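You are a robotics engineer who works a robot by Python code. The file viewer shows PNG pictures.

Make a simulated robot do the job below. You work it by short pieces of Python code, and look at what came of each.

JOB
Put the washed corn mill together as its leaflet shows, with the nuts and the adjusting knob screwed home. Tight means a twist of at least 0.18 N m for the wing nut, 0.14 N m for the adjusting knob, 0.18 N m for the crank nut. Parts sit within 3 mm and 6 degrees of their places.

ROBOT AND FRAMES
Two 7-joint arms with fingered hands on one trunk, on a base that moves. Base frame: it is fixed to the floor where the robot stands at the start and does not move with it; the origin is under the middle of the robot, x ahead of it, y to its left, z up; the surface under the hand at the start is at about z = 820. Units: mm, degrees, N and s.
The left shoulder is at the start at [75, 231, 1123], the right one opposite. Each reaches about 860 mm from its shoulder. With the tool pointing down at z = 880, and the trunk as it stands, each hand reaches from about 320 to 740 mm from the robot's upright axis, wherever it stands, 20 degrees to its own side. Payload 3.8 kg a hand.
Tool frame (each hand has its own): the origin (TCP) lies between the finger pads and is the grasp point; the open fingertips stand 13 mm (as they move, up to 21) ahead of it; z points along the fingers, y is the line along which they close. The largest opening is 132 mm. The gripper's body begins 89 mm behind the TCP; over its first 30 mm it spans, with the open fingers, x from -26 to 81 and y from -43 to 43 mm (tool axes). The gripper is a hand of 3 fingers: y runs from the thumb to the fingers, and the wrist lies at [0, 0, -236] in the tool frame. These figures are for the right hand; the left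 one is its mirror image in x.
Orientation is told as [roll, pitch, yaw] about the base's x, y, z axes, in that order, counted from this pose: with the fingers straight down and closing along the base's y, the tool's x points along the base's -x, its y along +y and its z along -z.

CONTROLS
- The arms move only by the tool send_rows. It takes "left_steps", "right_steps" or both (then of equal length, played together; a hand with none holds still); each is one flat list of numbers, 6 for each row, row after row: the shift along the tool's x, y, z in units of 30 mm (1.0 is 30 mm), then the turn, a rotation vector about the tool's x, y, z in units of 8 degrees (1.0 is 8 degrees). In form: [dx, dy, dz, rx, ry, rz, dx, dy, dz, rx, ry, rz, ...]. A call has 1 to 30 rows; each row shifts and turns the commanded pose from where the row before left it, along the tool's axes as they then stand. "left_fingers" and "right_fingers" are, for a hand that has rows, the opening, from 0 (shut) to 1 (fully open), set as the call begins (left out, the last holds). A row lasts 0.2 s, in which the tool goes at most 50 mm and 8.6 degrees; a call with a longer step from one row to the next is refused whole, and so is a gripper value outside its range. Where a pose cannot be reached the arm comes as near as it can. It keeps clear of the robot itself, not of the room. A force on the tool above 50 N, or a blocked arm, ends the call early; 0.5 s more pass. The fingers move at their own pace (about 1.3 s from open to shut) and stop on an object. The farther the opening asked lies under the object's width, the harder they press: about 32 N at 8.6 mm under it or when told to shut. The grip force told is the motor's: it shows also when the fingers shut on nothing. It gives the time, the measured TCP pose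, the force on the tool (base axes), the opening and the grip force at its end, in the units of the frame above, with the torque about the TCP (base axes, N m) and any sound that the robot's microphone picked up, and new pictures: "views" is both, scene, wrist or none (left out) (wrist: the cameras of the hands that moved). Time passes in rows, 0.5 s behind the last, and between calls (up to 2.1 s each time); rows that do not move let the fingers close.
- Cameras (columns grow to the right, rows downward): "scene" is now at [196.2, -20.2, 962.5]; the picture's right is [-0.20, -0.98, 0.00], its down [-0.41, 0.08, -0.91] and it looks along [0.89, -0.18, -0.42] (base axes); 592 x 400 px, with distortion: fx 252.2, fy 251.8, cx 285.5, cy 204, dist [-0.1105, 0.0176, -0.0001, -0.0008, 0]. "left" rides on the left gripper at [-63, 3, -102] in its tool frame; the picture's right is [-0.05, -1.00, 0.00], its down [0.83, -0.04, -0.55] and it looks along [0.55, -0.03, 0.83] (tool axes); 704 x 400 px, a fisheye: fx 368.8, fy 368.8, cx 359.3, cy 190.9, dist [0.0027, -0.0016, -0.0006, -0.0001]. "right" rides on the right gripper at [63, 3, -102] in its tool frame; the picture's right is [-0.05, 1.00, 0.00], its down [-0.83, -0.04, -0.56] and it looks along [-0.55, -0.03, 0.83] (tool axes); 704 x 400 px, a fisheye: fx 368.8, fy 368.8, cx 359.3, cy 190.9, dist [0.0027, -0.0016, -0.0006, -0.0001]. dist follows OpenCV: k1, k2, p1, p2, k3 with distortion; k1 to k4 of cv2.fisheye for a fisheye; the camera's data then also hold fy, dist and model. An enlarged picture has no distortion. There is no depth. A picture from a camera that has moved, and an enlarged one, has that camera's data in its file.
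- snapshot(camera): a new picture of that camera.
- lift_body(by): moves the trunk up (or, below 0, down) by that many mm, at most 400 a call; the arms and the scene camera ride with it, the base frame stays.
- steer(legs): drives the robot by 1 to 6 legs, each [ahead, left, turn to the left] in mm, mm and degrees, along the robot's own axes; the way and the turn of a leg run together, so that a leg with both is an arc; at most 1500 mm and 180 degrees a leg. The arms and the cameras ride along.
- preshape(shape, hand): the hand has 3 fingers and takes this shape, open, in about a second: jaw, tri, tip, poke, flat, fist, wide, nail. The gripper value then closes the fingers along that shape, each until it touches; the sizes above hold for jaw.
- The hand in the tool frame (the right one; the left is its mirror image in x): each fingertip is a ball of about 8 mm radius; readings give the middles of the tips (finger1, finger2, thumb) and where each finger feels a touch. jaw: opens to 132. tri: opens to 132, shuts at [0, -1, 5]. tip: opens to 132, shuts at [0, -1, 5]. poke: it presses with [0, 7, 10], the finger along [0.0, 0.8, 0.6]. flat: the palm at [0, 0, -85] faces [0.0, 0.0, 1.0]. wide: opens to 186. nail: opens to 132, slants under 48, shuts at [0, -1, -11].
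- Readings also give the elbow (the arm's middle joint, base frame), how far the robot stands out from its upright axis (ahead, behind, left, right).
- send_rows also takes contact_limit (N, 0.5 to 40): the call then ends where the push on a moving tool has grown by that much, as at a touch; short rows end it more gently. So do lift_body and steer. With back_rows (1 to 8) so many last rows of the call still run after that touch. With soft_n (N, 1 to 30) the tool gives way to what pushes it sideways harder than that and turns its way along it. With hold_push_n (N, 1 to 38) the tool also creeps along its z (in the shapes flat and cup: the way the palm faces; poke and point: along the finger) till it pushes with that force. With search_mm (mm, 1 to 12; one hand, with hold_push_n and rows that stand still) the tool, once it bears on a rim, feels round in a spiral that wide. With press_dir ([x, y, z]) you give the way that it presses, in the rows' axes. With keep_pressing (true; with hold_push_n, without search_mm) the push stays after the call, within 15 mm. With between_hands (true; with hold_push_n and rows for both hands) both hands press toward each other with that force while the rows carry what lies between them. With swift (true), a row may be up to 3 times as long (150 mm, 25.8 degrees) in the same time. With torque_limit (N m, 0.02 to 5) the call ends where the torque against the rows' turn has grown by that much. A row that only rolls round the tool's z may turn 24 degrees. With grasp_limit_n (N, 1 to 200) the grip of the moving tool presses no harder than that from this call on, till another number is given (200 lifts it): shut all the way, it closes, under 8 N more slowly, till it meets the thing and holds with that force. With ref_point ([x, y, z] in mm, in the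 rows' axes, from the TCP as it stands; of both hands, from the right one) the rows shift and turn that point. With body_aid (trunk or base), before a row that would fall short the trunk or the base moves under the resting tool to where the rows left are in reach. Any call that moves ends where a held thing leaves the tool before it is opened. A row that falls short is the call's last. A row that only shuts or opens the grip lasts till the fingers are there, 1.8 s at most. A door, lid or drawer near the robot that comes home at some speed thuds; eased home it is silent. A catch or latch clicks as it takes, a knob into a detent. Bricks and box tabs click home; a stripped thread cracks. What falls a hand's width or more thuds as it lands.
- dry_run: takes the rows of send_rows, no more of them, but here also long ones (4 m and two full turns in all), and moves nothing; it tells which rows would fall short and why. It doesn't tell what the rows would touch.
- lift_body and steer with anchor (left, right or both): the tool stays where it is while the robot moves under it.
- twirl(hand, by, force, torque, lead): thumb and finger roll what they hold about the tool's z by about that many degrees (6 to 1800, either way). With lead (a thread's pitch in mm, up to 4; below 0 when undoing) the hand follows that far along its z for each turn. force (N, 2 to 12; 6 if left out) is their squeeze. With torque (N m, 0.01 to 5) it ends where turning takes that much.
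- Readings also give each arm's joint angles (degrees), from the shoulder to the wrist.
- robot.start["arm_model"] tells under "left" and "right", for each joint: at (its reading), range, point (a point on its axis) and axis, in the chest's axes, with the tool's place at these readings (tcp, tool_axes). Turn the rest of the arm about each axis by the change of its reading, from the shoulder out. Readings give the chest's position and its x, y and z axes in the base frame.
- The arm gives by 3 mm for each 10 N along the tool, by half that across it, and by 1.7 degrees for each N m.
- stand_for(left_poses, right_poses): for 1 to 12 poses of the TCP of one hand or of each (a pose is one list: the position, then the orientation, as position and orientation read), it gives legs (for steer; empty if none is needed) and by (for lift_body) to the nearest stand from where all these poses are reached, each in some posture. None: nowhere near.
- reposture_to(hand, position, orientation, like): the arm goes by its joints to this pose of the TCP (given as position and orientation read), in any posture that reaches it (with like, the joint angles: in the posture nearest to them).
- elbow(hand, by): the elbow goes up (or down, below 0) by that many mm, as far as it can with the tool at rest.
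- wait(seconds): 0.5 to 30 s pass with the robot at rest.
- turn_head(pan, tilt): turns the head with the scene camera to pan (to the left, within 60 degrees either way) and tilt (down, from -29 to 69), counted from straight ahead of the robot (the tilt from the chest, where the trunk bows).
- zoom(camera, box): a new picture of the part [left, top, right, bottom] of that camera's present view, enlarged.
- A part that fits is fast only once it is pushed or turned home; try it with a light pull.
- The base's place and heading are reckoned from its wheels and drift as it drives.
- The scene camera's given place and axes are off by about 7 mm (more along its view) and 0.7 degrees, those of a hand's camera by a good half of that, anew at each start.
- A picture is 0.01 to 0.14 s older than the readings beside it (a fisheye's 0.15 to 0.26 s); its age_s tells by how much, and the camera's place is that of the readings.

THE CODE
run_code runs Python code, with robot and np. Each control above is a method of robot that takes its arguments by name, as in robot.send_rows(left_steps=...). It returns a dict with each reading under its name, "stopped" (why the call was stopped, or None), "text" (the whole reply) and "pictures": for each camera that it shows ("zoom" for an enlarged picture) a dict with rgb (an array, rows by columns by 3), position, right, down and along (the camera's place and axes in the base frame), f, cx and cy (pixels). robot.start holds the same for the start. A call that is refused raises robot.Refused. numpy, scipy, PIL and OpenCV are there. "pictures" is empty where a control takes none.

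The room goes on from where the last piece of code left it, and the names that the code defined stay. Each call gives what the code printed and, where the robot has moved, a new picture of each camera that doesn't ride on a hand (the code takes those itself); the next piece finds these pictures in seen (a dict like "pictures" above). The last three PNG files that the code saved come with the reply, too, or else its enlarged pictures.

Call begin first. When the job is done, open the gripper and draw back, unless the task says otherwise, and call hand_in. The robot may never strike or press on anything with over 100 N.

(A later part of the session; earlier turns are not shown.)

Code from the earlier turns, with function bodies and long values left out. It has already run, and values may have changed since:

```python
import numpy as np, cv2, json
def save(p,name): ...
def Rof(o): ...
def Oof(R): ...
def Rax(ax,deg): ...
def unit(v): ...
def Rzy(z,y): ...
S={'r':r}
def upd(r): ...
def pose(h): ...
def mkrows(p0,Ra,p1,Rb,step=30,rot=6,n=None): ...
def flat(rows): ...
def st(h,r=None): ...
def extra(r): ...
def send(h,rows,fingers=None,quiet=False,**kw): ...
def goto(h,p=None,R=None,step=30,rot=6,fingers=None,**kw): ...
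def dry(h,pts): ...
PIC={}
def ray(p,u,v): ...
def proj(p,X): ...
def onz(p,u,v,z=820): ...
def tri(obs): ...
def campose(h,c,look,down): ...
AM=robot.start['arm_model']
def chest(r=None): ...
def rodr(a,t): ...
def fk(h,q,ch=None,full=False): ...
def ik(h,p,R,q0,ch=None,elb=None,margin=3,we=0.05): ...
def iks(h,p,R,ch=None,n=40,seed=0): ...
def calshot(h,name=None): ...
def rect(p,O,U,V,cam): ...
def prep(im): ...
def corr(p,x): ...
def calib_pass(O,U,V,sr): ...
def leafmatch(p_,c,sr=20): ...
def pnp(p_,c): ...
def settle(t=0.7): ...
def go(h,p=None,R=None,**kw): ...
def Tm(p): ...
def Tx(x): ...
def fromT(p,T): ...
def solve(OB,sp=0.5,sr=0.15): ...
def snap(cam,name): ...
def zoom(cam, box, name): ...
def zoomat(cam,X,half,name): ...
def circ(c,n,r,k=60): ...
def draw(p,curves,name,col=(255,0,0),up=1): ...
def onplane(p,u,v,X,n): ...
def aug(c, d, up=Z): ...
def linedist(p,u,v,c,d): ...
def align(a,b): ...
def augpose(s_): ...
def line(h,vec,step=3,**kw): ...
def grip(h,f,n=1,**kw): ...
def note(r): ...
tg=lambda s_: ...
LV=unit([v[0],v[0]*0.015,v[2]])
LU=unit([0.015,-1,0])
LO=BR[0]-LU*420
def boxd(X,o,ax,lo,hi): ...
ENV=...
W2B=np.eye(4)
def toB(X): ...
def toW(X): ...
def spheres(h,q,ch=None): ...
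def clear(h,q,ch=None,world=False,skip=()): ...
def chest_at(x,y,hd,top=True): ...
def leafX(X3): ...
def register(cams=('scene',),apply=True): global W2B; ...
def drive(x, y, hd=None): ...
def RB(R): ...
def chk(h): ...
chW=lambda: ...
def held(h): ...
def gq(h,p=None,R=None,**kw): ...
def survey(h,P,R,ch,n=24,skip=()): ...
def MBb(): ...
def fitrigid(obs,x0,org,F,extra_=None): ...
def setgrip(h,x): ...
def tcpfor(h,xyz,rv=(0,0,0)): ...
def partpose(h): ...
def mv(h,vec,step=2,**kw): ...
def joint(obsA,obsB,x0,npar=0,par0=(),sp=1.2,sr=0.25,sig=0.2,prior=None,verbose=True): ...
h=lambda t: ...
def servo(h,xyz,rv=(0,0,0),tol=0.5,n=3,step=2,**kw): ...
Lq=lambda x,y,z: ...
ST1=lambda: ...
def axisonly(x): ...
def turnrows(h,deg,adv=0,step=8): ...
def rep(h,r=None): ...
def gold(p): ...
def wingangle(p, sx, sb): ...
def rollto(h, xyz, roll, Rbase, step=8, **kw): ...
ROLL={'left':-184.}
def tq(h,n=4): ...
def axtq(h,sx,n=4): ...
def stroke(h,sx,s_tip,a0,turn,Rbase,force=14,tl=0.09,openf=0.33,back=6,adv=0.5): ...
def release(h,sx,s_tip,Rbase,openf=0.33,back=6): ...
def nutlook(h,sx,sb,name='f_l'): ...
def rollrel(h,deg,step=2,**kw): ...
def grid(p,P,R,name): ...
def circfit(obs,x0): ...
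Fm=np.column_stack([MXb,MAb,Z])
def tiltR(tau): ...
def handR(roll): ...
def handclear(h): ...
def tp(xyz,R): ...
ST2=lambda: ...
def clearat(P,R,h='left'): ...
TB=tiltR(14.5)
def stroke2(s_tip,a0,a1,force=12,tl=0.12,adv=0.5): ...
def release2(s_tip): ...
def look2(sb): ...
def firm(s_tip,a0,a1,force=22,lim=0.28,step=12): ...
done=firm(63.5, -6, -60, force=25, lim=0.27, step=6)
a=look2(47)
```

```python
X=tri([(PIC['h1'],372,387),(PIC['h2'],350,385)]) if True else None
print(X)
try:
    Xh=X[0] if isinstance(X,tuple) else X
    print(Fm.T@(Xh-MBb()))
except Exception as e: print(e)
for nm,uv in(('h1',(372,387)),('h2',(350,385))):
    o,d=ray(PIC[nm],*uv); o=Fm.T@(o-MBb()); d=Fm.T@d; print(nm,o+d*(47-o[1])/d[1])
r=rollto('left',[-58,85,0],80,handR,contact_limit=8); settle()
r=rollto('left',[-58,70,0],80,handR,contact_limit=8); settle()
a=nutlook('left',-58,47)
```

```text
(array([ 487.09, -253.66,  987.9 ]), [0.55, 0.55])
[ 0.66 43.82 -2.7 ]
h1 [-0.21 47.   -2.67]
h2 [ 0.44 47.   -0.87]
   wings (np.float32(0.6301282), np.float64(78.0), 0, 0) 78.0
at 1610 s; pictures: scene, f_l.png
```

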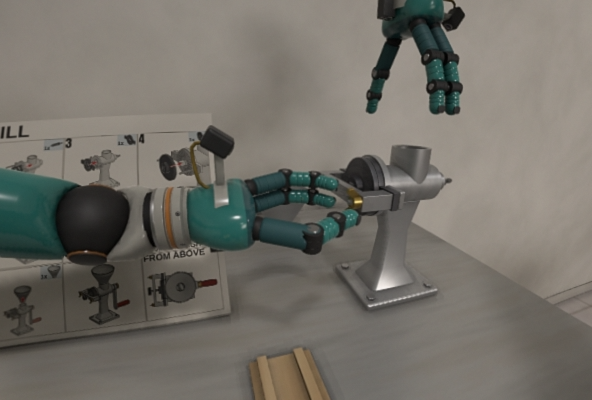

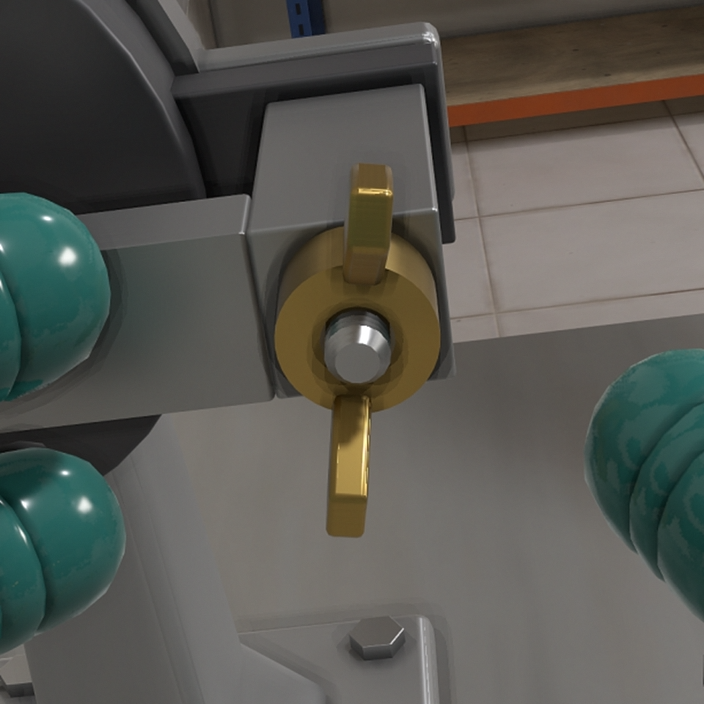

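```python
h='left'; sx=-58
grip(h,0.17); r=rollto(h,[sx,62,0],82,handR,contact_limit=6); settle(0.5)
grip(h,0.0,grasp_limit_n=25); settle(1); rep(h)
for i in range(10):
    r=rollrel(h,5,step=2.5); t,F_=axtq(h,sx,3); print('  ',ROLL[h],round(t,3),F_,S['r']['left_grip_force'],[q[1] for q in S['r']['left_fingertips']])
    if t>0.25: break
zoomat('left',MBb()+Fm@[sx,60,0],80,'f_l2')
grip(h,0.17); settle(0.5); rollto(h,[sx,70,0],ROLL[h],handR); grip(h,0.29); settle(0.5); a=nutlook('left',-58,47)
```

```text
>> left_touch: [[-10.7, 1.2, 4.8], [11.9, 2.2, 5.4], [0.9, -6.3, 12.1]]
  pos [-58.28  62.66   0.02] tilt [ 0.1 -0.3] F [1.38, 1.39, 0.2] T [0.07, -0.01, -0.15] w 0.1 g 25.0 j7 [31.2, 29.1, 122.5] 
   77.0 0.107 [1.65 2.41 1.76] 24.9 [6.2, 5.7, -7.0]
   72.0 0.201 [1.54 2.41 0.97] 24.7 [6.6, 4.1, -7.0]
   67.0 0.262 [2.93 1.35 0.61] 24.7 [7.9, 4.0, -7.0]
   wings (np.float32(0.6397208), np.float64(78.0), -1.5, 1.5) 78.0
at 1626 s; pictures: scene, f_l2.png, f_l.png
```

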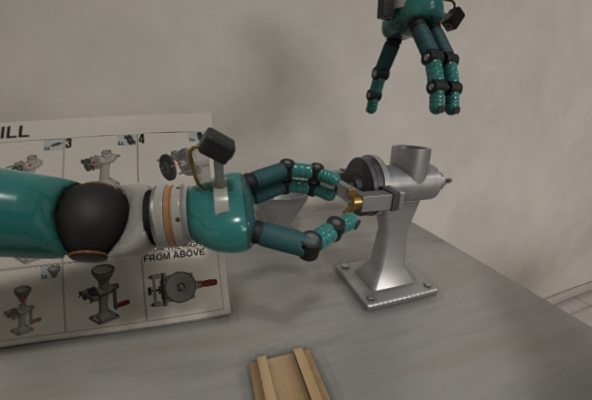

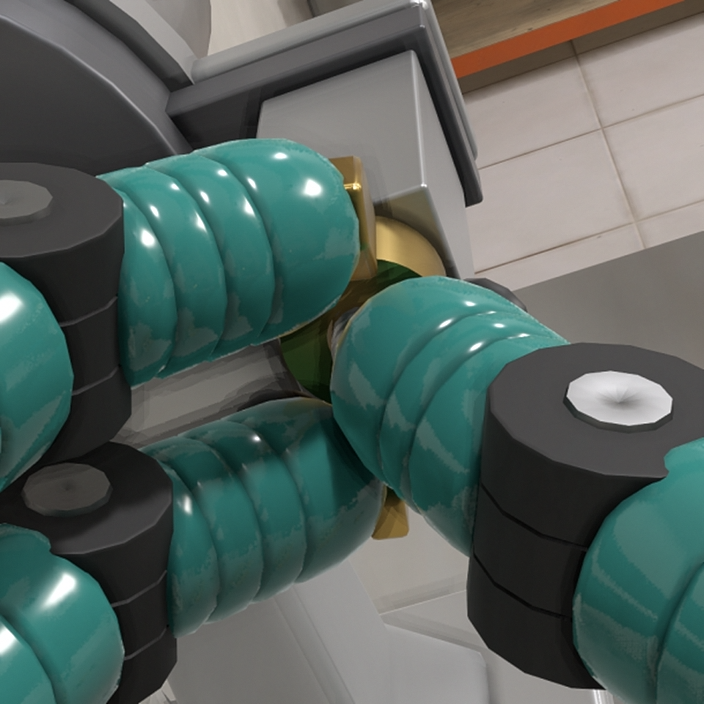

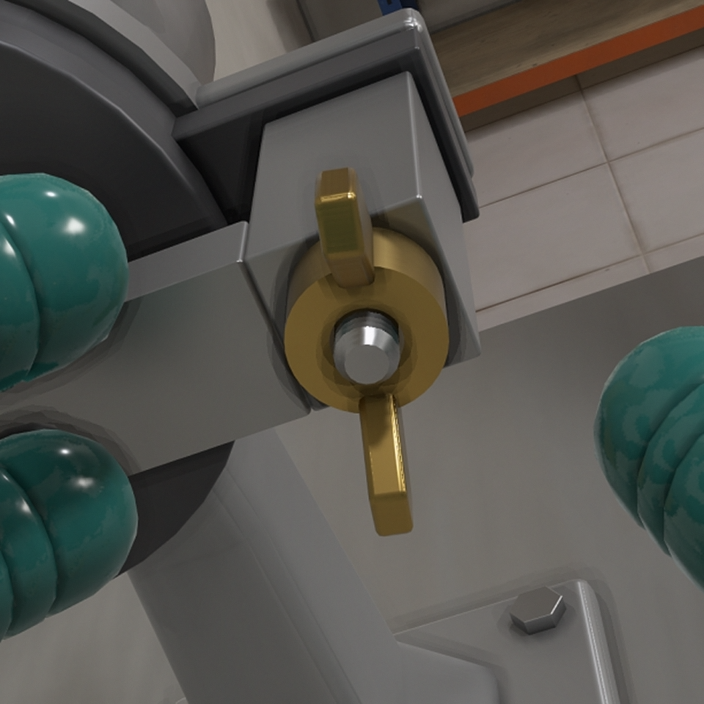

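```python
r=rollto('left',[-70,110,10],ROLL['left'],handR,contact_limit=8); settle()
import types,os,glob
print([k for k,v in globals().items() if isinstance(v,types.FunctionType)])
print(ENV.keys()); print({k:[np.round(np.array(x),1).tolist() for x in v] for k,v in ENV.items()})
print(os.getcwd(), sorted(glob.glob('*.png'),key=os.path.getmtime)[:60])
st('left'); st('right'); chk('left')
print(S['r']['text'])
```

```text
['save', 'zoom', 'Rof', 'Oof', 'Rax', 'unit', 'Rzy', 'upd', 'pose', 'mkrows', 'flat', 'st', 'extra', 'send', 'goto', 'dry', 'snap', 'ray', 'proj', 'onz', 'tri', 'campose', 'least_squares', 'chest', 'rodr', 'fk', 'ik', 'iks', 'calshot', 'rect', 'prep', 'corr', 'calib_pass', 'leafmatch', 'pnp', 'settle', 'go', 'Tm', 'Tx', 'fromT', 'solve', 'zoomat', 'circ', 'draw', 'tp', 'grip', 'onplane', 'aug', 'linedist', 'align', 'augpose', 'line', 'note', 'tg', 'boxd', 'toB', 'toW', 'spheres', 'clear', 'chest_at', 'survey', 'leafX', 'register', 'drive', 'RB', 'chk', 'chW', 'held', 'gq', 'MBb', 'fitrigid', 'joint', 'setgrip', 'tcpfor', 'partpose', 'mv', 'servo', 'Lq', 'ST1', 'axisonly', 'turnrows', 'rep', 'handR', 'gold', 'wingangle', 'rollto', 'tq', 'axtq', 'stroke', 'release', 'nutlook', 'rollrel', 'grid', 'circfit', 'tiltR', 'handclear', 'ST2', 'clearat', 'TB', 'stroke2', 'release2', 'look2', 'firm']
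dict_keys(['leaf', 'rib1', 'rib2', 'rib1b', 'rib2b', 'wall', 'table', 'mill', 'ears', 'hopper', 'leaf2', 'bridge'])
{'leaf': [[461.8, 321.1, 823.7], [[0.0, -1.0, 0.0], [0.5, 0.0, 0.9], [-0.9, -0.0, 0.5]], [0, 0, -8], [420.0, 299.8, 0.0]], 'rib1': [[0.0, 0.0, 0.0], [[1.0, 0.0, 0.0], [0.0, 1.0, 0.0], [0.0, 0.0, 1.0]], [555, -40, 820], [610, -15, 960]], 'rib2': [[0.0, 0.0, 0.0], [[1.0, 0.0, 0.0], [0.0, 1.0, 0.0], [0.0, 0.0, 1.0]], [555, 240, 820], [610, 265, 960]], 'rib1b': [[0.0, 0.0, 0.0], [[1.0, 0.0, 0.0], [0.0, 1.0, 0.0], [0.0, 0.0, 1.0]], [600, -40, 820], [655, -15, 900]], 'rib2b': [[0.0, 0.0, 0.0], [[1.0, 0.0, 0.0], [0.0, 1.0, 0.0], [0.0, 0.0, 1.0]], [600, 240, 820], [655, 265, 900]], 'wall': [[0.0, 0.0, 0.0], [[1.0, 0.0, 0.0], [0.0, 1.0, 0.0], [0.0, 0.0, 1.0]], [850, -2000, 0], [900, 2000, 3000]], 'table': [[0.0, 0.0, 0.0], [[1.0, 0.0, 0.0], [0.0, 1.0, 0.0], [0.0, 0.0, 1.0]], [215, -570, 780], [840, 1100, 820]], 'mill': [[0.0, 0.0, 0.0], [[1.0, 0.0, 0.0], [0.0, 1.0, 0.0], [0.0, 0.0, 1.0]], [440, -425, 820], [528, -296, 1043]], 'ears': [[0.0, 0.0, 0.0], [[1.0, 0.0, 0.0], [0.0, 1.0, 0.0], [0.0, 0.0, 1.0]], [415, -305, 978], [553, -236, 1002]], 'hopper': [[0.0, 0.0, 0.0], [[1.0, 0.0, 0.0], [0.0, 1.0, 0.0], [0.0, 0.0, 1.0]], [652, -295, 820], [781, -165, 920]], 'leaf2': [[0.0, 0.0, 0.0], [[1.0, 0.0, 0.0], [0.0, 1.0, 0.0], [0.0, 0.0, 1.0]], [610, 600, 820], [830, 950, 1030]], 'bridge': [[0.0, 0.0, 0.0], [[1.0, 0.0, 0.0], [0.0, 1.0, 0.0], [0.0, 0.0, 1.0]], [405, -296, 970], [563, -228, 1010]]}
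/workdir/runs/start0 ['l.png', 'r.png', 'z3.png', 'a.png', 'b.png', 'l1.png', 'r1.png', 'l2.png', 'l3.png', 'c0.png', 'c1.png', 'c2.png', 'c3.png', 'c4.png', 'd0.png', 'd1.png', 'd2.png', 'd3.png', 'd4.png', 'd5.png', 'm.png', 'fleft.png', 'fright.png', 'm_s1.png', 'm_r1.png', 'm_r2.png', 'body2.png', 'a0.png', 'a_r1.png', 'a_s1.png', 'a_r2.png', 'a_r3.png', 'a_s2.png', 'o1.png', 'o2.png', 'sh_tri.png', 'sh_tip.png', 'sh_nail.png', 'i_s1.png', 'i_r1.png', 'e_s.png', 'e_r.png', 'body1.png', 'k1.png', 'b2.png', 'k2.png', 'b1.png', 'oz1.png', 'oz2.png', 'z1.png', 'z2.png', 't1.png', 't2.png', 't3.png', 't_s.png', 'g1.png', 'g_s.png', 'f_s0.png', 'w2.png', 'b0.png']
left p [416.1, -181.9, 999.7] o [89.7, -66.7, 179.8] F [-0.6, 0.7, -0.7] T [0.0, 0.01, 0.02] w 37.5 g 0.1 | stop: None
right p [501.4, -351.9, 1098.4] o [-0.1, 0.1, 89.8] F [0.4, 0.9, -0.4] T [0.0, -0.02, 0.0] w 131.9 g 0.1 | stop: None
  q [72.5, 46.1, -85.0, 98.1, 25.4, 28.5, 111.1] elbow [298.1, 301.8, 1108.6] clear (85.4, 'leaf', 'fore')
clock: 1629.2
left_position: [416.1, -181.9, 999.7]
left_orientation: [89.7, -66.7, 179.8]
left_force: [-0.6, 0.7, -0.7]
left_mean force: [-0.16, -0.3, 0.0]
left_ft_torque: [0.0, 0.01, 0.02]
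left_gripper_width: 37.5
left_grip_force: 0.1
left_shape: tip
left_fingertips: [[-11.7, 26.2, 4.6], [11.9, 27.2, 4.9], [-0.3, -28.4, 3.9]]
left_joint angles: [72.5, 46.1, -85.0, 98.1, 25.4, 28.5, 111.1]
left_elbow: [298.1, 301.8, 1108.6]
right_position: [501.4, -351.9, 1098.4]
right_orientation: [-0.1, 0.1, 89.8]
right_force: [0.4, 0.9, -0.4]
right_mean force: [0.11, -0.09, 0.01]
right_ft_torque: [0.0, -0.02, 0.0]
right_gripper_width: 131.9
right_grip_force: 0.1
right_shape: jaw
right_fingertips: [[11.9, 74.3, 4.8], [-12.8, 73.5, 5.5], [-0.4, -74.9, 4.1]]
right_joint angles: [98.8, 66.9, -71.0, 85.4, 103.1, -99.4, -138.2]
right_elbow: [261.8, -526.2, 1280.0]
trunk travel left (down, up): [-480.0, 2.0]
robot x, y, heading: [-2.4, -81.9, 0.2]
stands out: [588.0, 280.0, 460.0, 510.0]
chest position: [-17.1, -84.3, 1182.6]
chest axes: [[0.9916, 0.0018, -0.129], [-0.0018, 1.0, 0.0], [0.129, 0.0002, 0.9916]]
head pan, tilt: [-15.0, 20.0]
at 1629 s; pictures: scene
```

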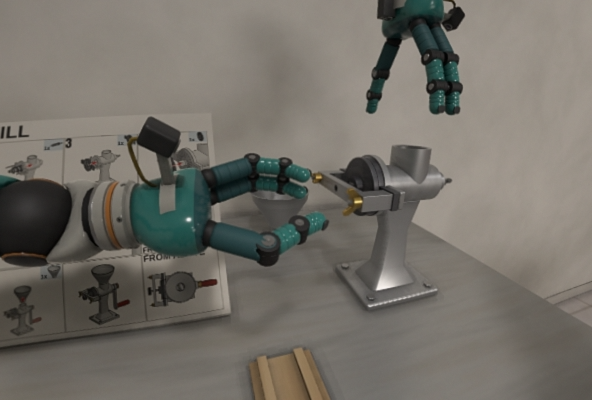

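```python
print(np.array(AM['left']['range']))
dry('left',[([390,-170,1030],handR(0)),([380,-60,1080],Rax([1,0,0],45)@handR(0)),([400,60,1160],Rof([0,0,180]))])
```

```text
[[ -66.  170.]
 [ -23.  147.]
 [-147.  147.]
 [   2.  144.]
 [-164.  164.]
 [-115.  115.]
 [-172.  172.]]
every row is in reach
left fingertips at the last pose, as now bent (base frame): [[389.0, 34.0, 1155.0], [413.0, 34.0, 1155.0], [401.0, 89.0, 1156.0]]
at 1629 s; pictures: scene
```

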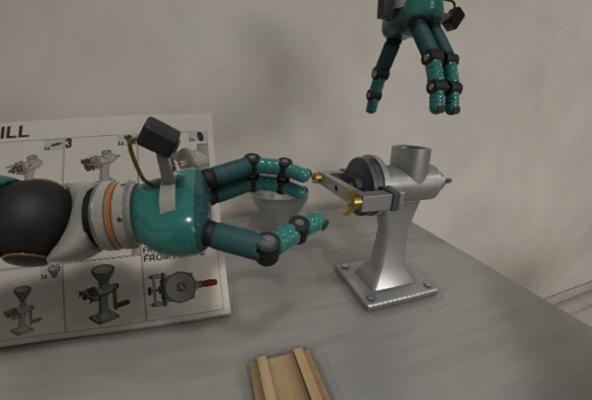

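```python
go('left',[390,-170,1030],handR(0),step=20,rot=6); chk('left')
go('left',[380,-60,1080],Rax([1,0,0],45)@handR(0),step=20,rot=5); chk('left')
go('left',[400,60,1160],Rof([0,0,180]),step=20,rot=5); chk('left')
go('right',[450,-352,1170],None,step=20); chk('right')
r=upd(robot.turn_head(pan=12,tilt=15)); settle()
def lp(u,v): return toB(LO+LU*u+LV*v)
zoomat('scene',lp(330,70),70,'z1'); zoomat('scene',lp(180,70),60,'z2'); zoomat('scene',lp(80,70),60,'z3')
```

```text
q [63.4, 49.6, -70.9, 107.4, 0.1, 22.4, 67.1] elbow [269.9, 337.0, 1083.8] clear (121.3, 'leaf', 'fore')
  q [131.7, 65.6, -123.5, 118.5, -13.3, 28.4, 110.4] elbow [229.9, 321.6, 1386.4] clear (204.3, 'leaf', 'wrist')
  q [150.2, 59.1, -122.9, 103.0, -42.5, 75.3, 140.1] elbow [198.8, 271.4, 1452.4] clear (259.3, 'leaf', 'wrist')
  q [104.1, 72.1, -66.7, 91.8, 109.2, -107.2, -133.0] elbow [237.1, -538.0, 1308.0] clear (210.6, 'mill', 'cam')
at 1643 s; pictures: scene, z1.png, z2.png, z3.png
```

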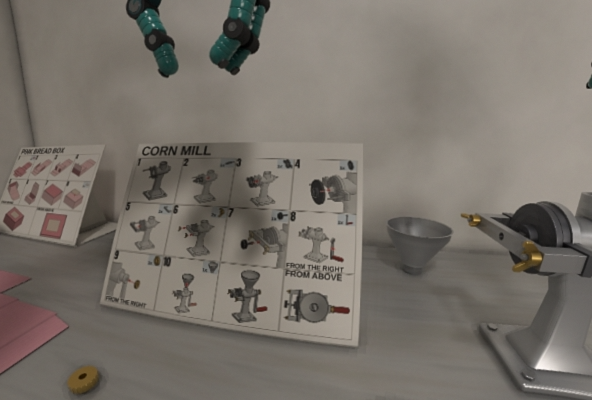

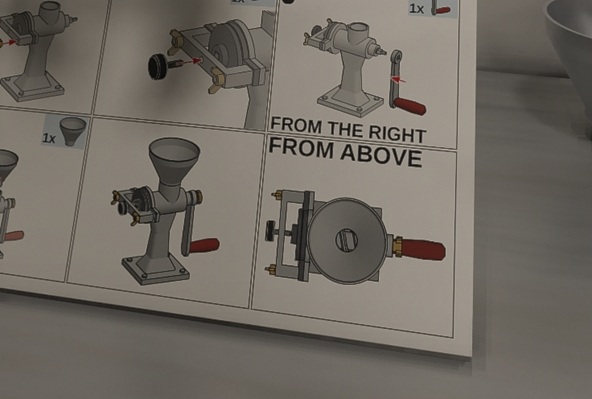

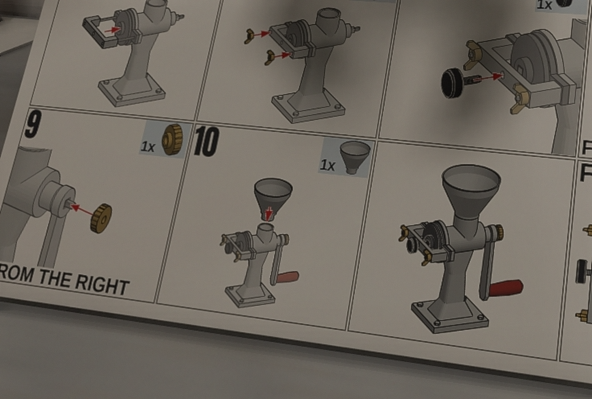

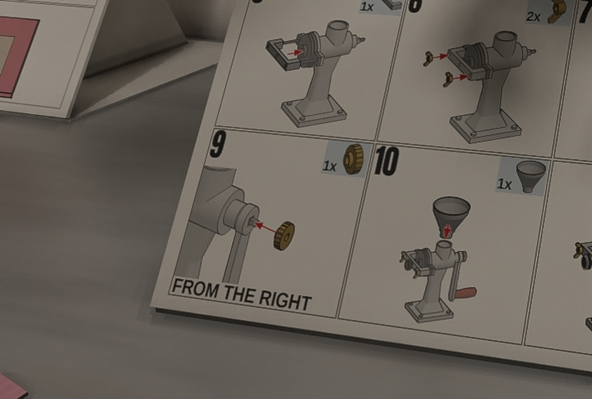

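```python
drive(0,131,-29); drive(88,131)
r=upd(robot.turn_head(pan=25,tilt=8)); settle(); register(); print(W2B)
st('left'); chk('left'); chk('right')
ch=chW()
for yaw in (180,135,90):
    for z in (1140,960,865):
        L=survey('left',np.array([749,132,z]),Rof([0,0,yaw]),ch,n=16,skip=('table',)); print(yaw,z,L[:2])
```

```text
at [1.8, 127.1, -29.0] None
at [87.4, 133.5, -28.6] None
register [7.1  5.35 0.22 1.38] n 105 med 0.08
[[ 1.   -0.02  0.    9.66]
 [ 0.02  1.    0.   -7.61]
 [ 0.    0.    1.    0.  ]
 [ 0.    0.    0.    1.  ]]
left p [510.4, 64.9, 1160.5] o [0.1, 0.1, 151.1] F [0.4, -0.1, 0.2] T [0.0, -0.01, 0.02] w 37.7 g 0.0 | stop: None
  q [147.2, 58.8, -121.4, 102.5, -43.4, 75.4, 140.3] elbow [436.6, 348.7, 1451.7] clear (197.7, 'leaf', 'wrist')
  q [104.1, 72.1, -66.7, 91.9, 109.2, -107.2, -132.9] elbow [80.9, -376.8, 1309.0] clear (241.5, 'mill', 'wrist')
180 1140 [((59.0, 'wall', 'fore'), 156, 24, [122, 54, -119, 49, -50, 90, 130], [508.0, 308.0, 1355.0]), ((59.0, 'wall', 'fore'), 159, 19, [125, 52, -127, 49, 137, -88, -52], [502.0, 301.0, 1365.0])]
180 960 [((40.0, 'leaf', 'cam'), 111, 24, [109, 54, -123, 62, 129, -68, -45], [533.0, 316.0, 1292.0]), ((40.0, 'leaf', 'cam'), 52, 18, [96, -1, 95, 62, -79, -96, -101], [452.0, 104.0, 1170.0])]
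180 865 [((51.6, 'leaf', 'fore'), 46, 14, [103, 47, -133, 58, -42, 56, 130], [539.0, 285.0, 1250.0]), ((46.4, 'leaf', 'fore'), 40, 26, [98, 50, -120, 58, 126, -60, -45], [544.0, 304.0, 1234.0])]
135 1140 [((59.0, 'wall', 'fore'), 158, 20, [124, 53, -127, 49, -44, 88, 83], [503.0, 301.0, 1364.0]), ((59.0, 'wall', 'fore'), 180, 13, [127, 16, 133, 49, 54, 92, 44], [452.0, 152.0, 1348.0])]
135 960 [((58.2, 'leaf', 'cam'), 113, 21, [110, 53, -126, 62, 131, -67, -91], [532.0, 311.0, 1296.0]), ((58.2, 'leaf', 'cam'), 63, 22, [101, 0, 106, 62, 92, 91, 33], [452.0, 101.0, 1194.0])]
135 865 [((47.5, 'leaf', 'fore'), 42, 24, [99, 49, -123, 58, 128, -59, -91], [543.0, 301.0, 1237.0]), ((53.4, 'leaf', 'fore'), 47, 7, [105, 44, -139, 58, -35, 54, 82], [537.0, 274.0, 1257.0])]
90 1140 [((59.0, 'wall', 'fore'), 160, 15, [126, 51, -132, 49, -40, 87, 37], [499.0, 297.0, 1369.0]), ((59.0, 'wall', 'fore'), 147, 13, [108, 56, -83, 49, -75, 102, 46], [529.0, 322.0, 1308.0])]
90 960 [((59.1, 'wall', 'fore'), 113, 21, [110, 53, -126, 62, 131, -67, -136], [532.0, 311.0, 1297.0]), ((50.0, 'leaf', 'fore'), 44, 15, [93, -2, 88, 62, 107, 100, -10], [454.0, 109.0, 1153.0])]
90 865 [((47.8, 'leaf', 'fore'), 42, 23, [99, 49, -123, 58, 129, -59, -136], [543.0, 300.0, 1238.0]), ((53.8, 'leaf', 'fore'), 48, 4, [106, 43, -142, 58, -31, 53, 36], [535.0, 268.0, 1260.0])]
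at 1652 s; pictures: scene
```

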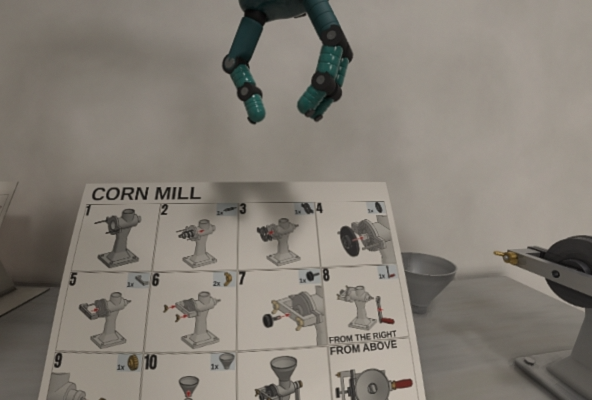

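```python
R180=RB(Rof([0,0,180]))
gq('left',toB([640,132,1165]),R180,step=25,rot=6); chk('left')
gq('left',toB([745,132,1150]),R180,step=20); chk('left')
grip('left',0.45)
for z in (1070,1000,950):
    gq('left',toB([752,132,z]),R180,step=15,contact_limit=10); chk('left')
zoomat('left',toB([749,132,862]),70,'k1'); snap('left','l')
```

```text
q [140.5, 64.3, -127.9, 83.0, -46.6, 82.7, 147.6] elbow [466.7, 376.3, 1418.4] clear (167.9, 'wall', 'fore')
  q [125.2, 53.0, -124.7, 49.1, -45.2, 89.8, 129.4] elbow [505.6, 307.8, 1366.1] clear (63.7, 'wall', 'fore')
  q [119.2, 54.5, -124.8, 55.8, -46.9, 79.9, 131.3] elbow [517.6, 319.6, 1339.9] clear (55.3, 'wall', 'fore')
  q [112.5, 54.6, -122.6, 59.8, -50.3, 72.4, 133.9] elbow [529.8, 322.5, 1312.4] clear (47.7, 'leaf', 'cam')
  q [107.7, 53.2, -122.7, 60.5, -51.2, 66.9, 135.0] elbow [537.1, 316.2, 1285.9] clear (45.0, 'leaf', 'cam')
at 1669 s; pictures: scene, k1.png, l.png
```

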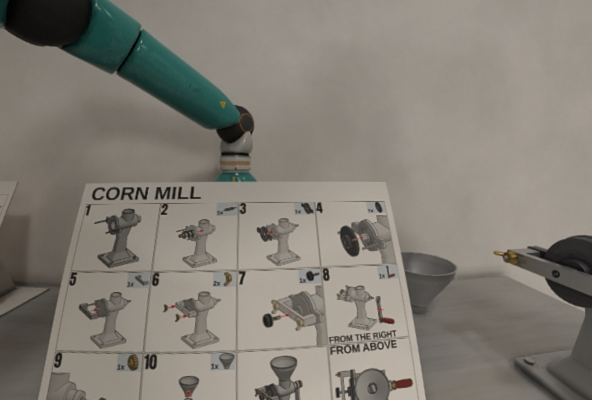

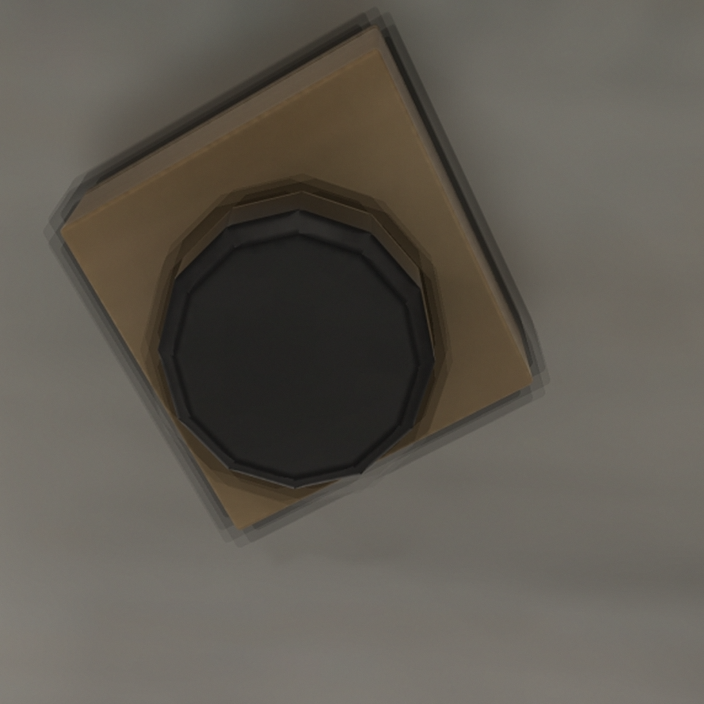

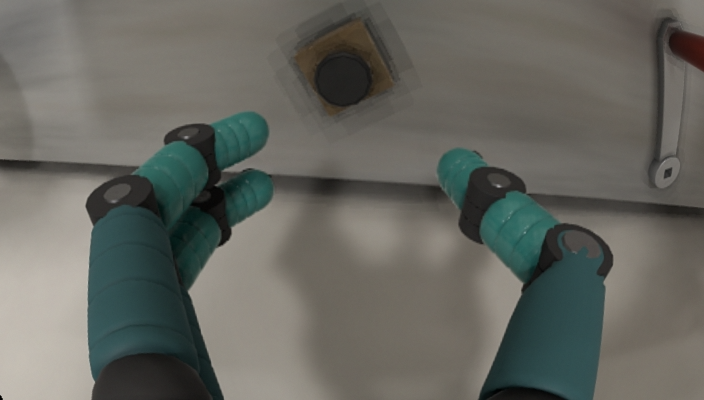

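```python
K=onz(PIC['k1'],298,359,868.6); print(K,toW(K))
gq('left',[K[0],K[1],895],R180,step=10,contact_limit=8); chk('left')
zoomat('left',[K[0],K[1],862],70,'k2'); snap('left','l'); st('left')
```

```text
[751.67 135.91 868.6 ] [745.24 125.64 868.6 ]
  q [102.6, 50.3, -122.6, 59.9, -52.0, 61.8, 135.8] elbow [543.3, 306.8, 1256.9] clear (62.2, 'wall', 'fore')
left p [753.0, 133.8, 896.1] o [0.0, -0.1, -178.7] F [0.0, -0.2, 0.0] T [-0.01, 0.0, 0.01] w 58.2 g 0.1 | stop: None
at 1673 s; pictures: scene, k2.png, l.png
```

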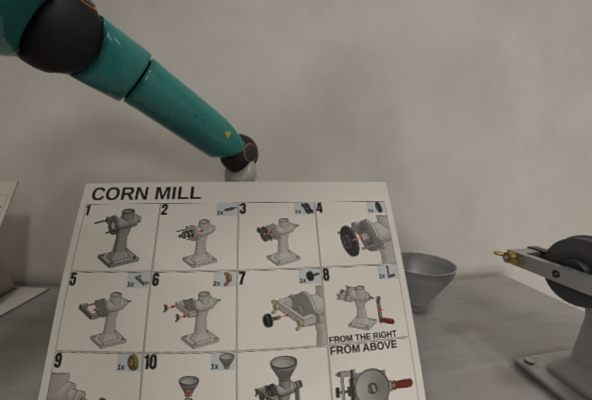

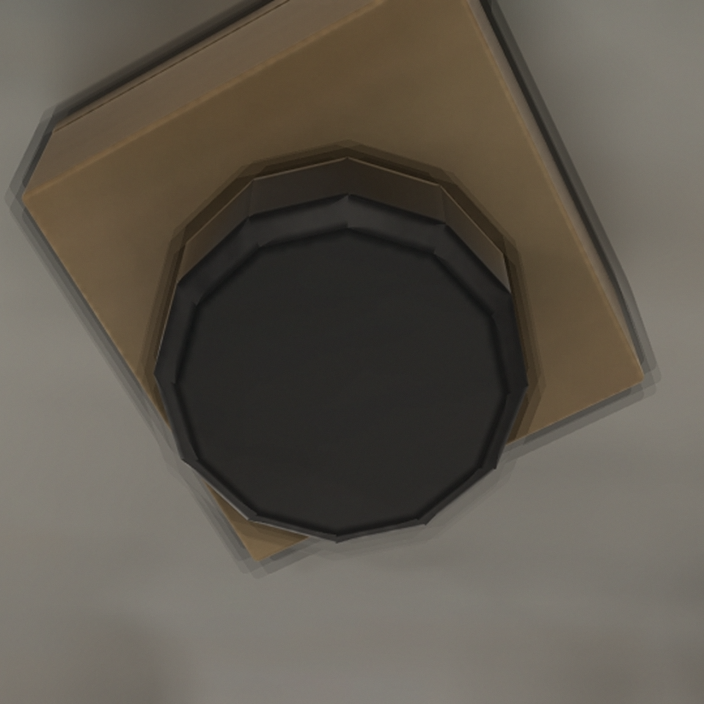

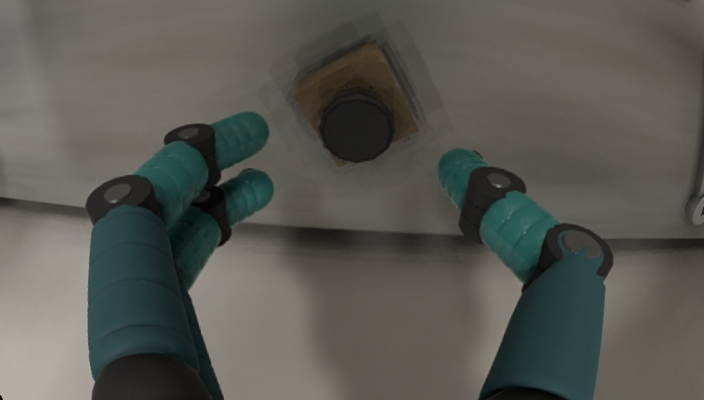

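```python
pairs={'top':((298,236),(347,228)),'left':((177,357),(176,383)),'right':((419,364),(509,388)),'bot':((296,477),(338,530)),'cham':((298,212),(349,196)),'side':((300,193),(347,158)),'cl':((159,353),(155,375)),'cr':((436,360),(528,384)),'blkL':((62,231),(25,199)),'blkR':((533,382),(643,381)),'blkB':((238,528),(258,559))}
Q={}
for k,(a,b) in pairs.items():
    X,e=tri([(PIC['k1'],*a),(PIC['k2'],*b)]); Q[k]=X; print(k,X,e,onz(PIC['k2'],*b,868.6))
print((Q['top']+Q['bot']+Q['left']+Q['right'])/4, np.linalg.norm(Q['cl']-Q['cr']))
```

```text
top [741.   134.85 857.46] [0.09, 0.09] [737.12 134.49 868.6 ]
left [755.46 121.1  859.07] [0.4, 0.4] [751.17 121.4  868.6 ]
right [754.07 150.06 858.72] [0.03, 0.03] [749.68 148.73 868.6 ]
bot [768.81 136.11 859.7 ] [0.23, 0.23] [763.96 135.59 868.6 ]
cham [738.52 134.77 856.71] [0.01, 0.01] [734.58 134.46 868.6 ]
side [738.66 134.63 845.93] [0.03, 0.03] [731.65 134.1  868.6 ]
cl [755.69 118.94 857.22] [0.26, 0.26] [750.58 119.67 868.6 ]
cr [753.61 151.89 858.45] [0.21, 0.21] [749.22 150.25 868.6 ]
blkL [746.98 104.86 838.65] [0.23, 0.23] [736.59 109.51 868.6 ]
blkR [761.36 166.29 838.29] [0.19, 0.19] [748.29 159.64 868.6 ]
blkB [784.33 128.39 839.18] [0.1, 0.1] [767.33 128.81 868.6 ]
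[754.84 135.53 858.74] 33.036445636542254
at 1673 s; pictures: none, as the robot has not moved
```

```python
gq('left',[745,200,905],R180,step=12,contact_limit=8); chk('left'); zoomat('left',[753,135,858],70,'k3')
gq('left',[745,75,905],R180,step=12,contact_limit=8); chk('left'); zoomat('left',[753,135,858],70,'k4')
```

```text
q [105.4, 61.7, -125.2, 71.8, -55.5, 58.5, 135.2] elbow [535.8, 366.4, 1277.1] clear (55.6, 'leaf', 'cam')
  q [102.6, 42.5, -120.0, 52.7, -51.2, 65.5, 138.3] elbow [540.5, 263.8, 1246.0] clear (52.5, 'leaf', 'cam')
at 1682 s; pictures: scene, k3.png, k4.png
```

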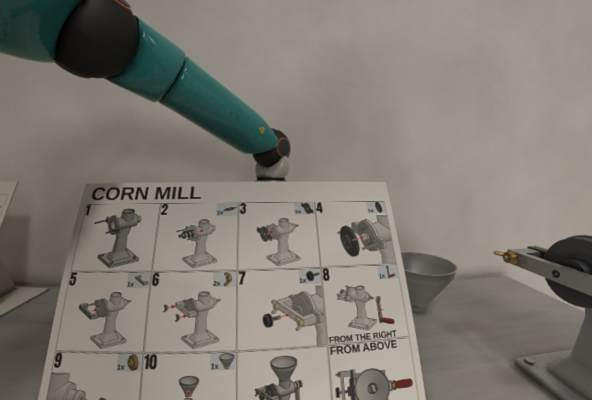

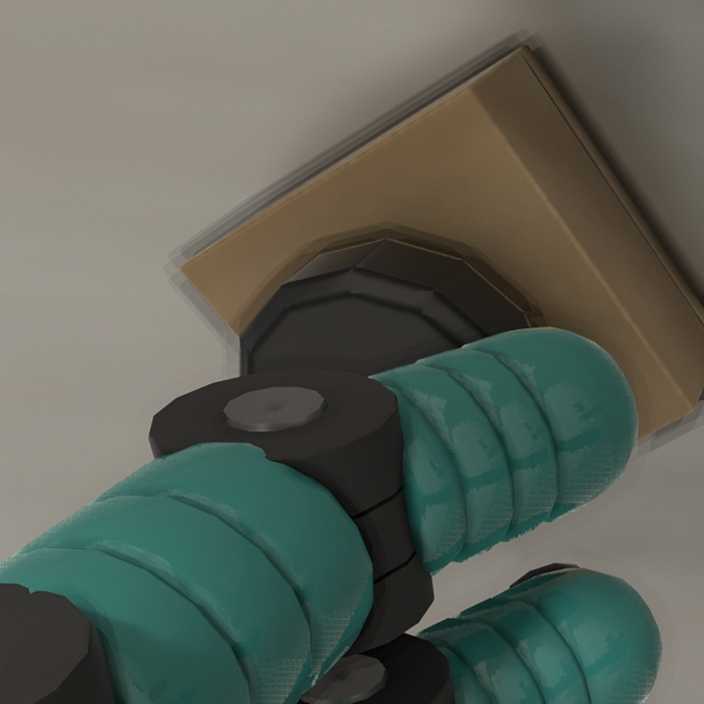

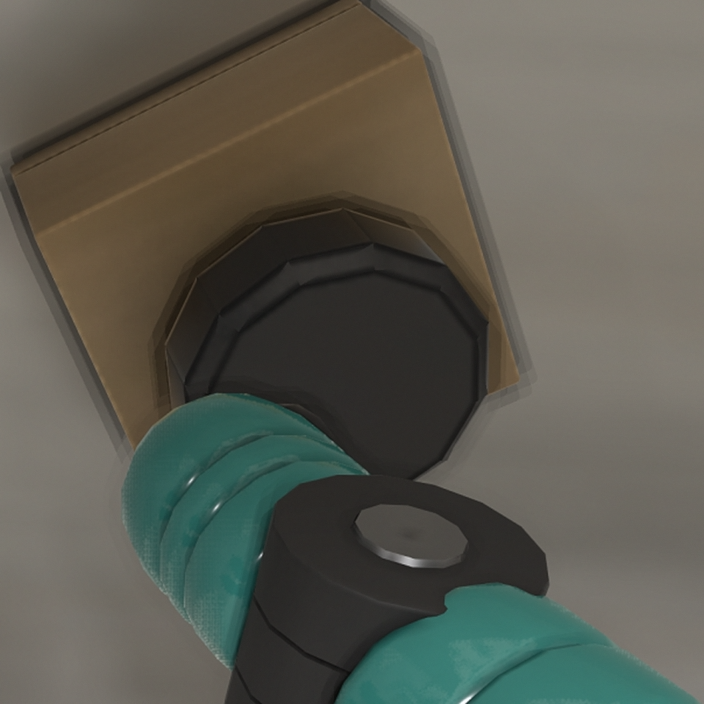

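```python
for k,o in {'top':[('k3',351,292),('k4',374,269),('k2',347,228)],'cham':[('k3',354,268),('k4',372,243),('k2',349,196)],'side':[('k3',386,239),('k4',343,209),('k2',347,158)],'blkL':[('k3',181,268),('k4',39,234),('k2',25,199)],'blkT':[('k3',468,86),('k4',420,48)],'blkTb':[('k3',525,46),('k4',358,2)],'blkR':[('k3',690,412),('k4',519,380),('k2',643,381)]}.items():
    print(k,*tri([(PIC[n],u,v) for n,u,v in o]))
```

```text
top [738.61 134.81 865.22] [0.87, 0.59, 0.37]
cham [736.69 134.75 863.22] [0.9, 0.59, 0.35]
side [736.66 134.67 853.67] [0.94, 0.57, 0.44]
blkL [745.66 105.5  843.14] [0.91, 0.68, 0.27]
blkT [722.53 142.4  843.08] [0.71, 0.71]
blkTb [722.78 142.71 821.15] [0.51, 0.51]
blkR [759.5  165.23 843.71] [1.11, 0.76, 0.41]
at 1682 s; pictures: none, as the robot has not moved
```

```python
K=np.mean([onz(PIC['k2'],u,v,865) for u,v in((347,228),(176,383),(509,388),(338,530))],0); print(K)
va=onz(PIC['k2'],338,530,865)-onz(PIC['k2'],347,228,865); print(np.degrees(np.arctan2(va[1],va[0])))
Rk=Rof([0,0,167.3]); Pk=K-Rk@[0,1.1,0]
gq('left',[Pk[0],Pk[1],900],Rk,step=12,contact_limit=8); chk('left')
grip('left',0.37)
gq('left',[Pk[0],Pk[1],880],Rk,step=5,contact_limit=6); st('left')
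gq('left',[Pk[0],Pk[1],863.3],Rk,step=4,contact_limit=4); st('left'); chk('left')
p_=zoomat('left',[K[0],K[1],862],90,'k5')
```

```text
[752.11 135.16 865.  ]
2.3609408304376047
  q [101.8, 51.6, -119.5, 60.7, -54.9, 62.9, 123.4] elbow [544.4, 311.2, 1256.9] clear (62.8, 'wall', 'fore')
left p [752.6, 137.7, 879.8] o [0.1, 0.2, 167.3] F [-0.6, 0.6, 0.4] T [-0.02, -0.03, 0.03] w 49.0 g 0.2 | stop: None
left p [752.9, 137.4, 862.9] o [0.0, -0.2, 166.9] F [0.5, 0.4, -0.9] T [0.0, -0.04, 0.0] w 49.0 g 0.0 | stop: None
  q [97.7, 49.2, -119.1, 57.7, -55.1, 60.9, 121.7] elbow [545.1, 307.2, 1234.0] clear (44.8, 'leaf', 'fore')
at 1691 s; pictures: scene, k5.png
```

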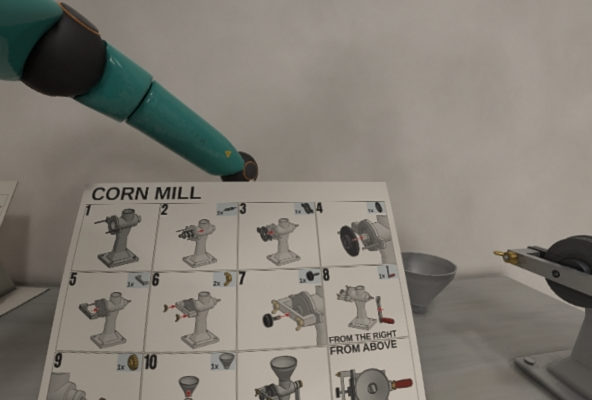

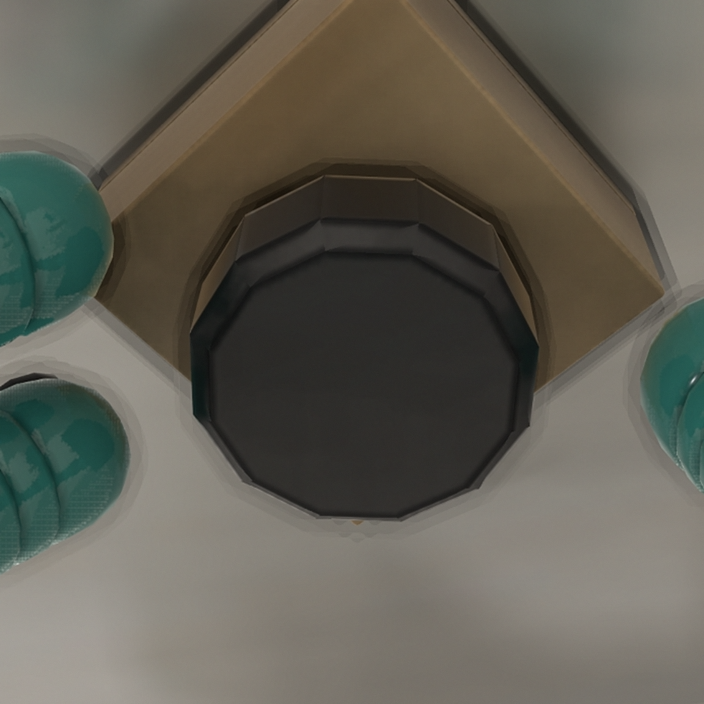

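```python
V=np.array([onz(PIC['k5'],u,v,865) for u,v in[(325,251),(413,254),(208,355),(209,404),(518,363),(515,416),(320,515),(398,517)]]); c=V.mean(0); P,R=pose('left')
print(c,R.T@(c-P),np.linalg.norm(V-c,axis=1))
V2=np.array([onz(PIC['k2'],u,v,865) for u,v in((347,228),(176,383),(509,388),(338,530))]); print(np.linalg.norm(V2-V2.mean(0),axis=1))
V3=np.array([onz(PIC['k1'],u,v,865) for u,v in((298,236),(177,357),(419,364),(296,477))]); print(np.linalg.norm(V3-V3.mean(0),axis=1))
print(S['r']['left_fingertips'])
```

```text
[753.39 135.66 865.  ] [ 0.86  1.58 -2.1 ] [13.69 13.75 14.   13.94 13.89 13.96 14.49 14.45]
[13.73 14.04 14.08 13.85]
[13.73 13.8  13.94 13.83]
[[-11.7, 32.3, 4.7], [12.1, 31.9, 4.6], [0.4, -34.0, 4.4]]
at 1691 s; pictures: none, as the robot has not moved
```

```python
grip('left',0.15,grasp_limit_n=8); settle(1); held('left'); print(S['r']['left_fingertips'])
grip('left',0.0,grasp_limit_n=16); settle(1); held('left'); print(S['r']['left_fingertips'])
p_=zoomat('left',[K[0],K[1],862],90,'k6')
```

```text
>> left_touch: [[-8.3, 14.8, 5.3], [8.6, 14.8, 4.4], [-0.3, -13.2, 3.4]]
   held [753.0, 137.4, 862.9] [0.09, -0.04, -0.3] 25.3 6.6 [[-7.8, 14.6, 5.1], [7.9, 14.1, 4.3], [0.6, -14.2, 3.3]]
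[[-11.4, 21.2, 5.3], [11.3, 19.0, 4.7], [-0.1, -21.2, 3.7]]
   >> left_touch: [[-8.2, 14.9, 5.3], [8.2, 14.4, 4.1], [-0.4, -14.1, 3.8]]
   held [752.9, 137.4, 862.9] [0.34, 0.15, 0.06] 24.4 12.9 [[-8.8, 14.9, 4.8], [8.7, 13.9, 5.6], [0.0, -13.3, 3.9]]
[[-12.8, 20.2, 4.6], [11.3, 19.0, 4.7], [-0.1, -19.8, 3.5]]
at 1695 s; pictures: scene, k6.png
```

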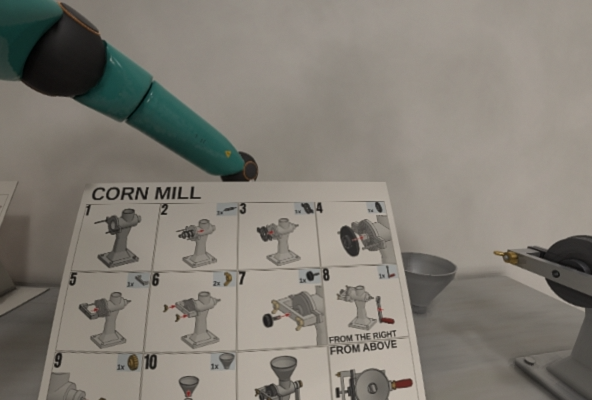

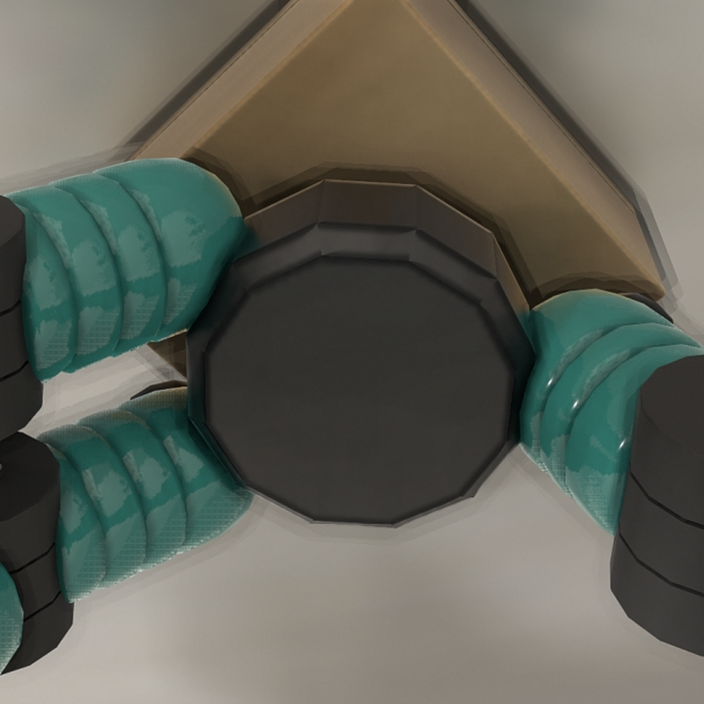

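```python
line('left',[0,0,12],step=2,contact_limit=6); settle(); held('left')
line('left',[0,0,33],step=3,contact_limit=6); settle(); held('left')
zoomat('left',pose('left')[0]-[0,0,10],130,'k7'); chk('left')
```

```text
>> left_touch: [[-9.1, 14.6, 4.5], [8.4, 13.4, 4.8], [0.1, -14.2, 4.0]]
left p [753.5, 135.7, 875.2] o [0.0, -0.3, 166.9] F [-0.6, 0.2, -0.8] T [-0.01, -0.02, 0.02] w 24.4 g 13.7 | stop: None
   held [753.6, 135.3, 875.7] [-0.11, -0.41, 0.05] 24.4 12.9 [[-8.9, 15.0, 4.8], [9.5, 14.4, 5.2], [0.2, -13.5, 3.8]]
   >> left_touch: [[-8.8, 14.7, 4.2], [8.8, 13.7, 5.9], [-0.5, -14.3, 4.3]]
left p [752.6, 135.2, 908.9] o [0.0, -0.2, 166.9] F [-0.1, -0.6, -0.8] T [0.0, 0.0, -0.01] w 23.2 g 13.5 | stop: None
   held [752.7, 135.4, 908.8] [0.02, -0.35, -0.31] 23.2 12.7 [[-9.6, 15.0, 4.7], [8.9, 14.5, 5.0], [-0.9, -14.3, 4.0]]
  q [102.7, 51.1, -120.8, 59.8, -53.3, 64.0, 121.6] elbow [539.7, 313.6, 1258.5] clear (60.5, 'wall', 'fore')
at 1701 s; pictures: scene, k7.png
```

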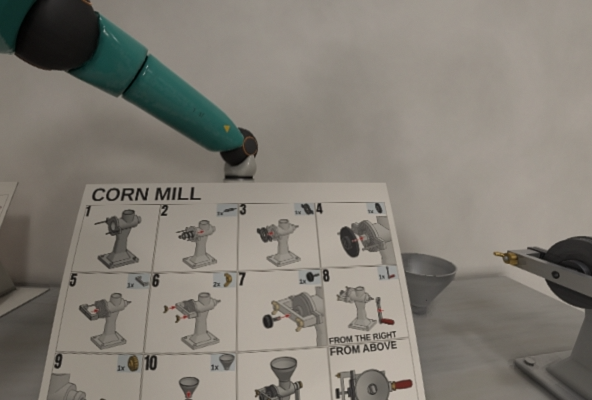

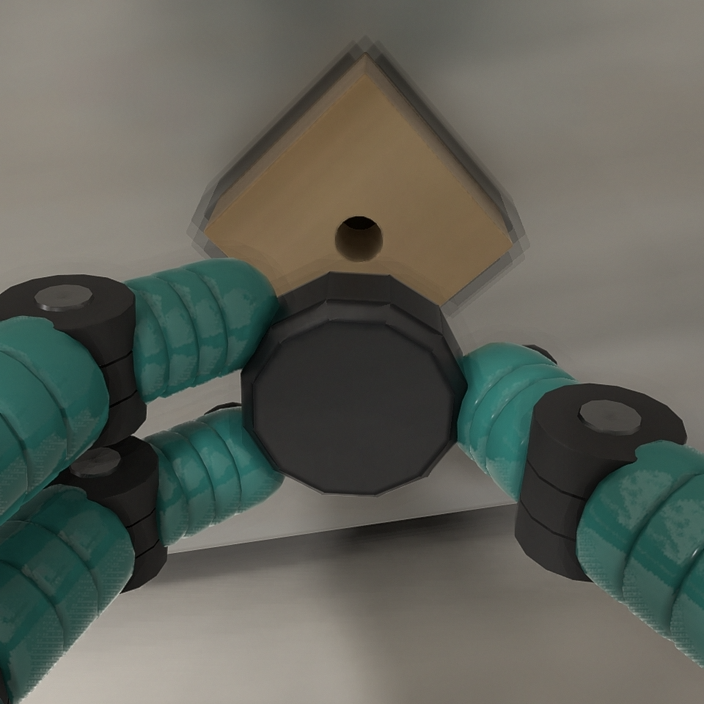

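```python
for z in (1000,1090,1170):
    gq('left',toB([748,128,z]),Rk,step=15,contact_limit=None) if False else gq('left',toB([748,128,z]),Rk,step=15); chk('left')
held('left')
gq('left',toB([620,110,1180]),Rk,step=15); chk('left')
gq('left',toB([480,60,1150]),Rof([0,0,151]),step=15,rot=3); chk('left'); held('left')
r=upd(robot.turn_head(pan=15,tilt=0)); settle()
zoomat('scene',pose('left')[0]-[0,0,15],35,'k8')
```

```text
q [111.0, 54.7, -119.7, 60.4, -52.7, 73.2, 121.6] elbow [526.9, 322.3, 1304.2] clear (44.2, 'leaf', 'cam')
  q [117.8, 55.0, -117.8, 54.7, -51.6, 84.4, 119.5] elbow [520.2, 318.6, 1337.1] clear (59.7, 'wall', 'fore')
  q [122.2, 51.7, -116.1, 42.8, -51.3, 95.5, 115.1] elbow [509.7, 296.9, 1359.0] clear (60.7, 'wall', 'fore')
   held [755.8, 137.9, 1170.4] [-0.42, -0.26, -0.25] 23.2 13.4 [[-9.6, 15.4, 4.9], [8.7, 13.9, 5.6], [0.1, -13.9, 4.0]]
  q [137.2, 64.5, -117.6, 84.1, -50.1, 86.7, 140.2] elbow [470.5, 373.0, 1413.0] clear (186.7, 'leaf', 'cam')
  q [141.9, 60.9, -112.5, 107.4, -48.4, 76.7, 148.7] elbow [451.9, 358.6, 1435.2] clear (199.0, 'leaf', 'wrist')
   held [487.3, 64.4, 1149.6] [0.01, -0.13, -0.19] 23.5 15.8 [[-9.0, 15.4, 4.4], [8.6, 13.7, 4.9], [-0.4, -13.9, 4.0]]
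at 1716 s; pictures: scene, k8.png
```

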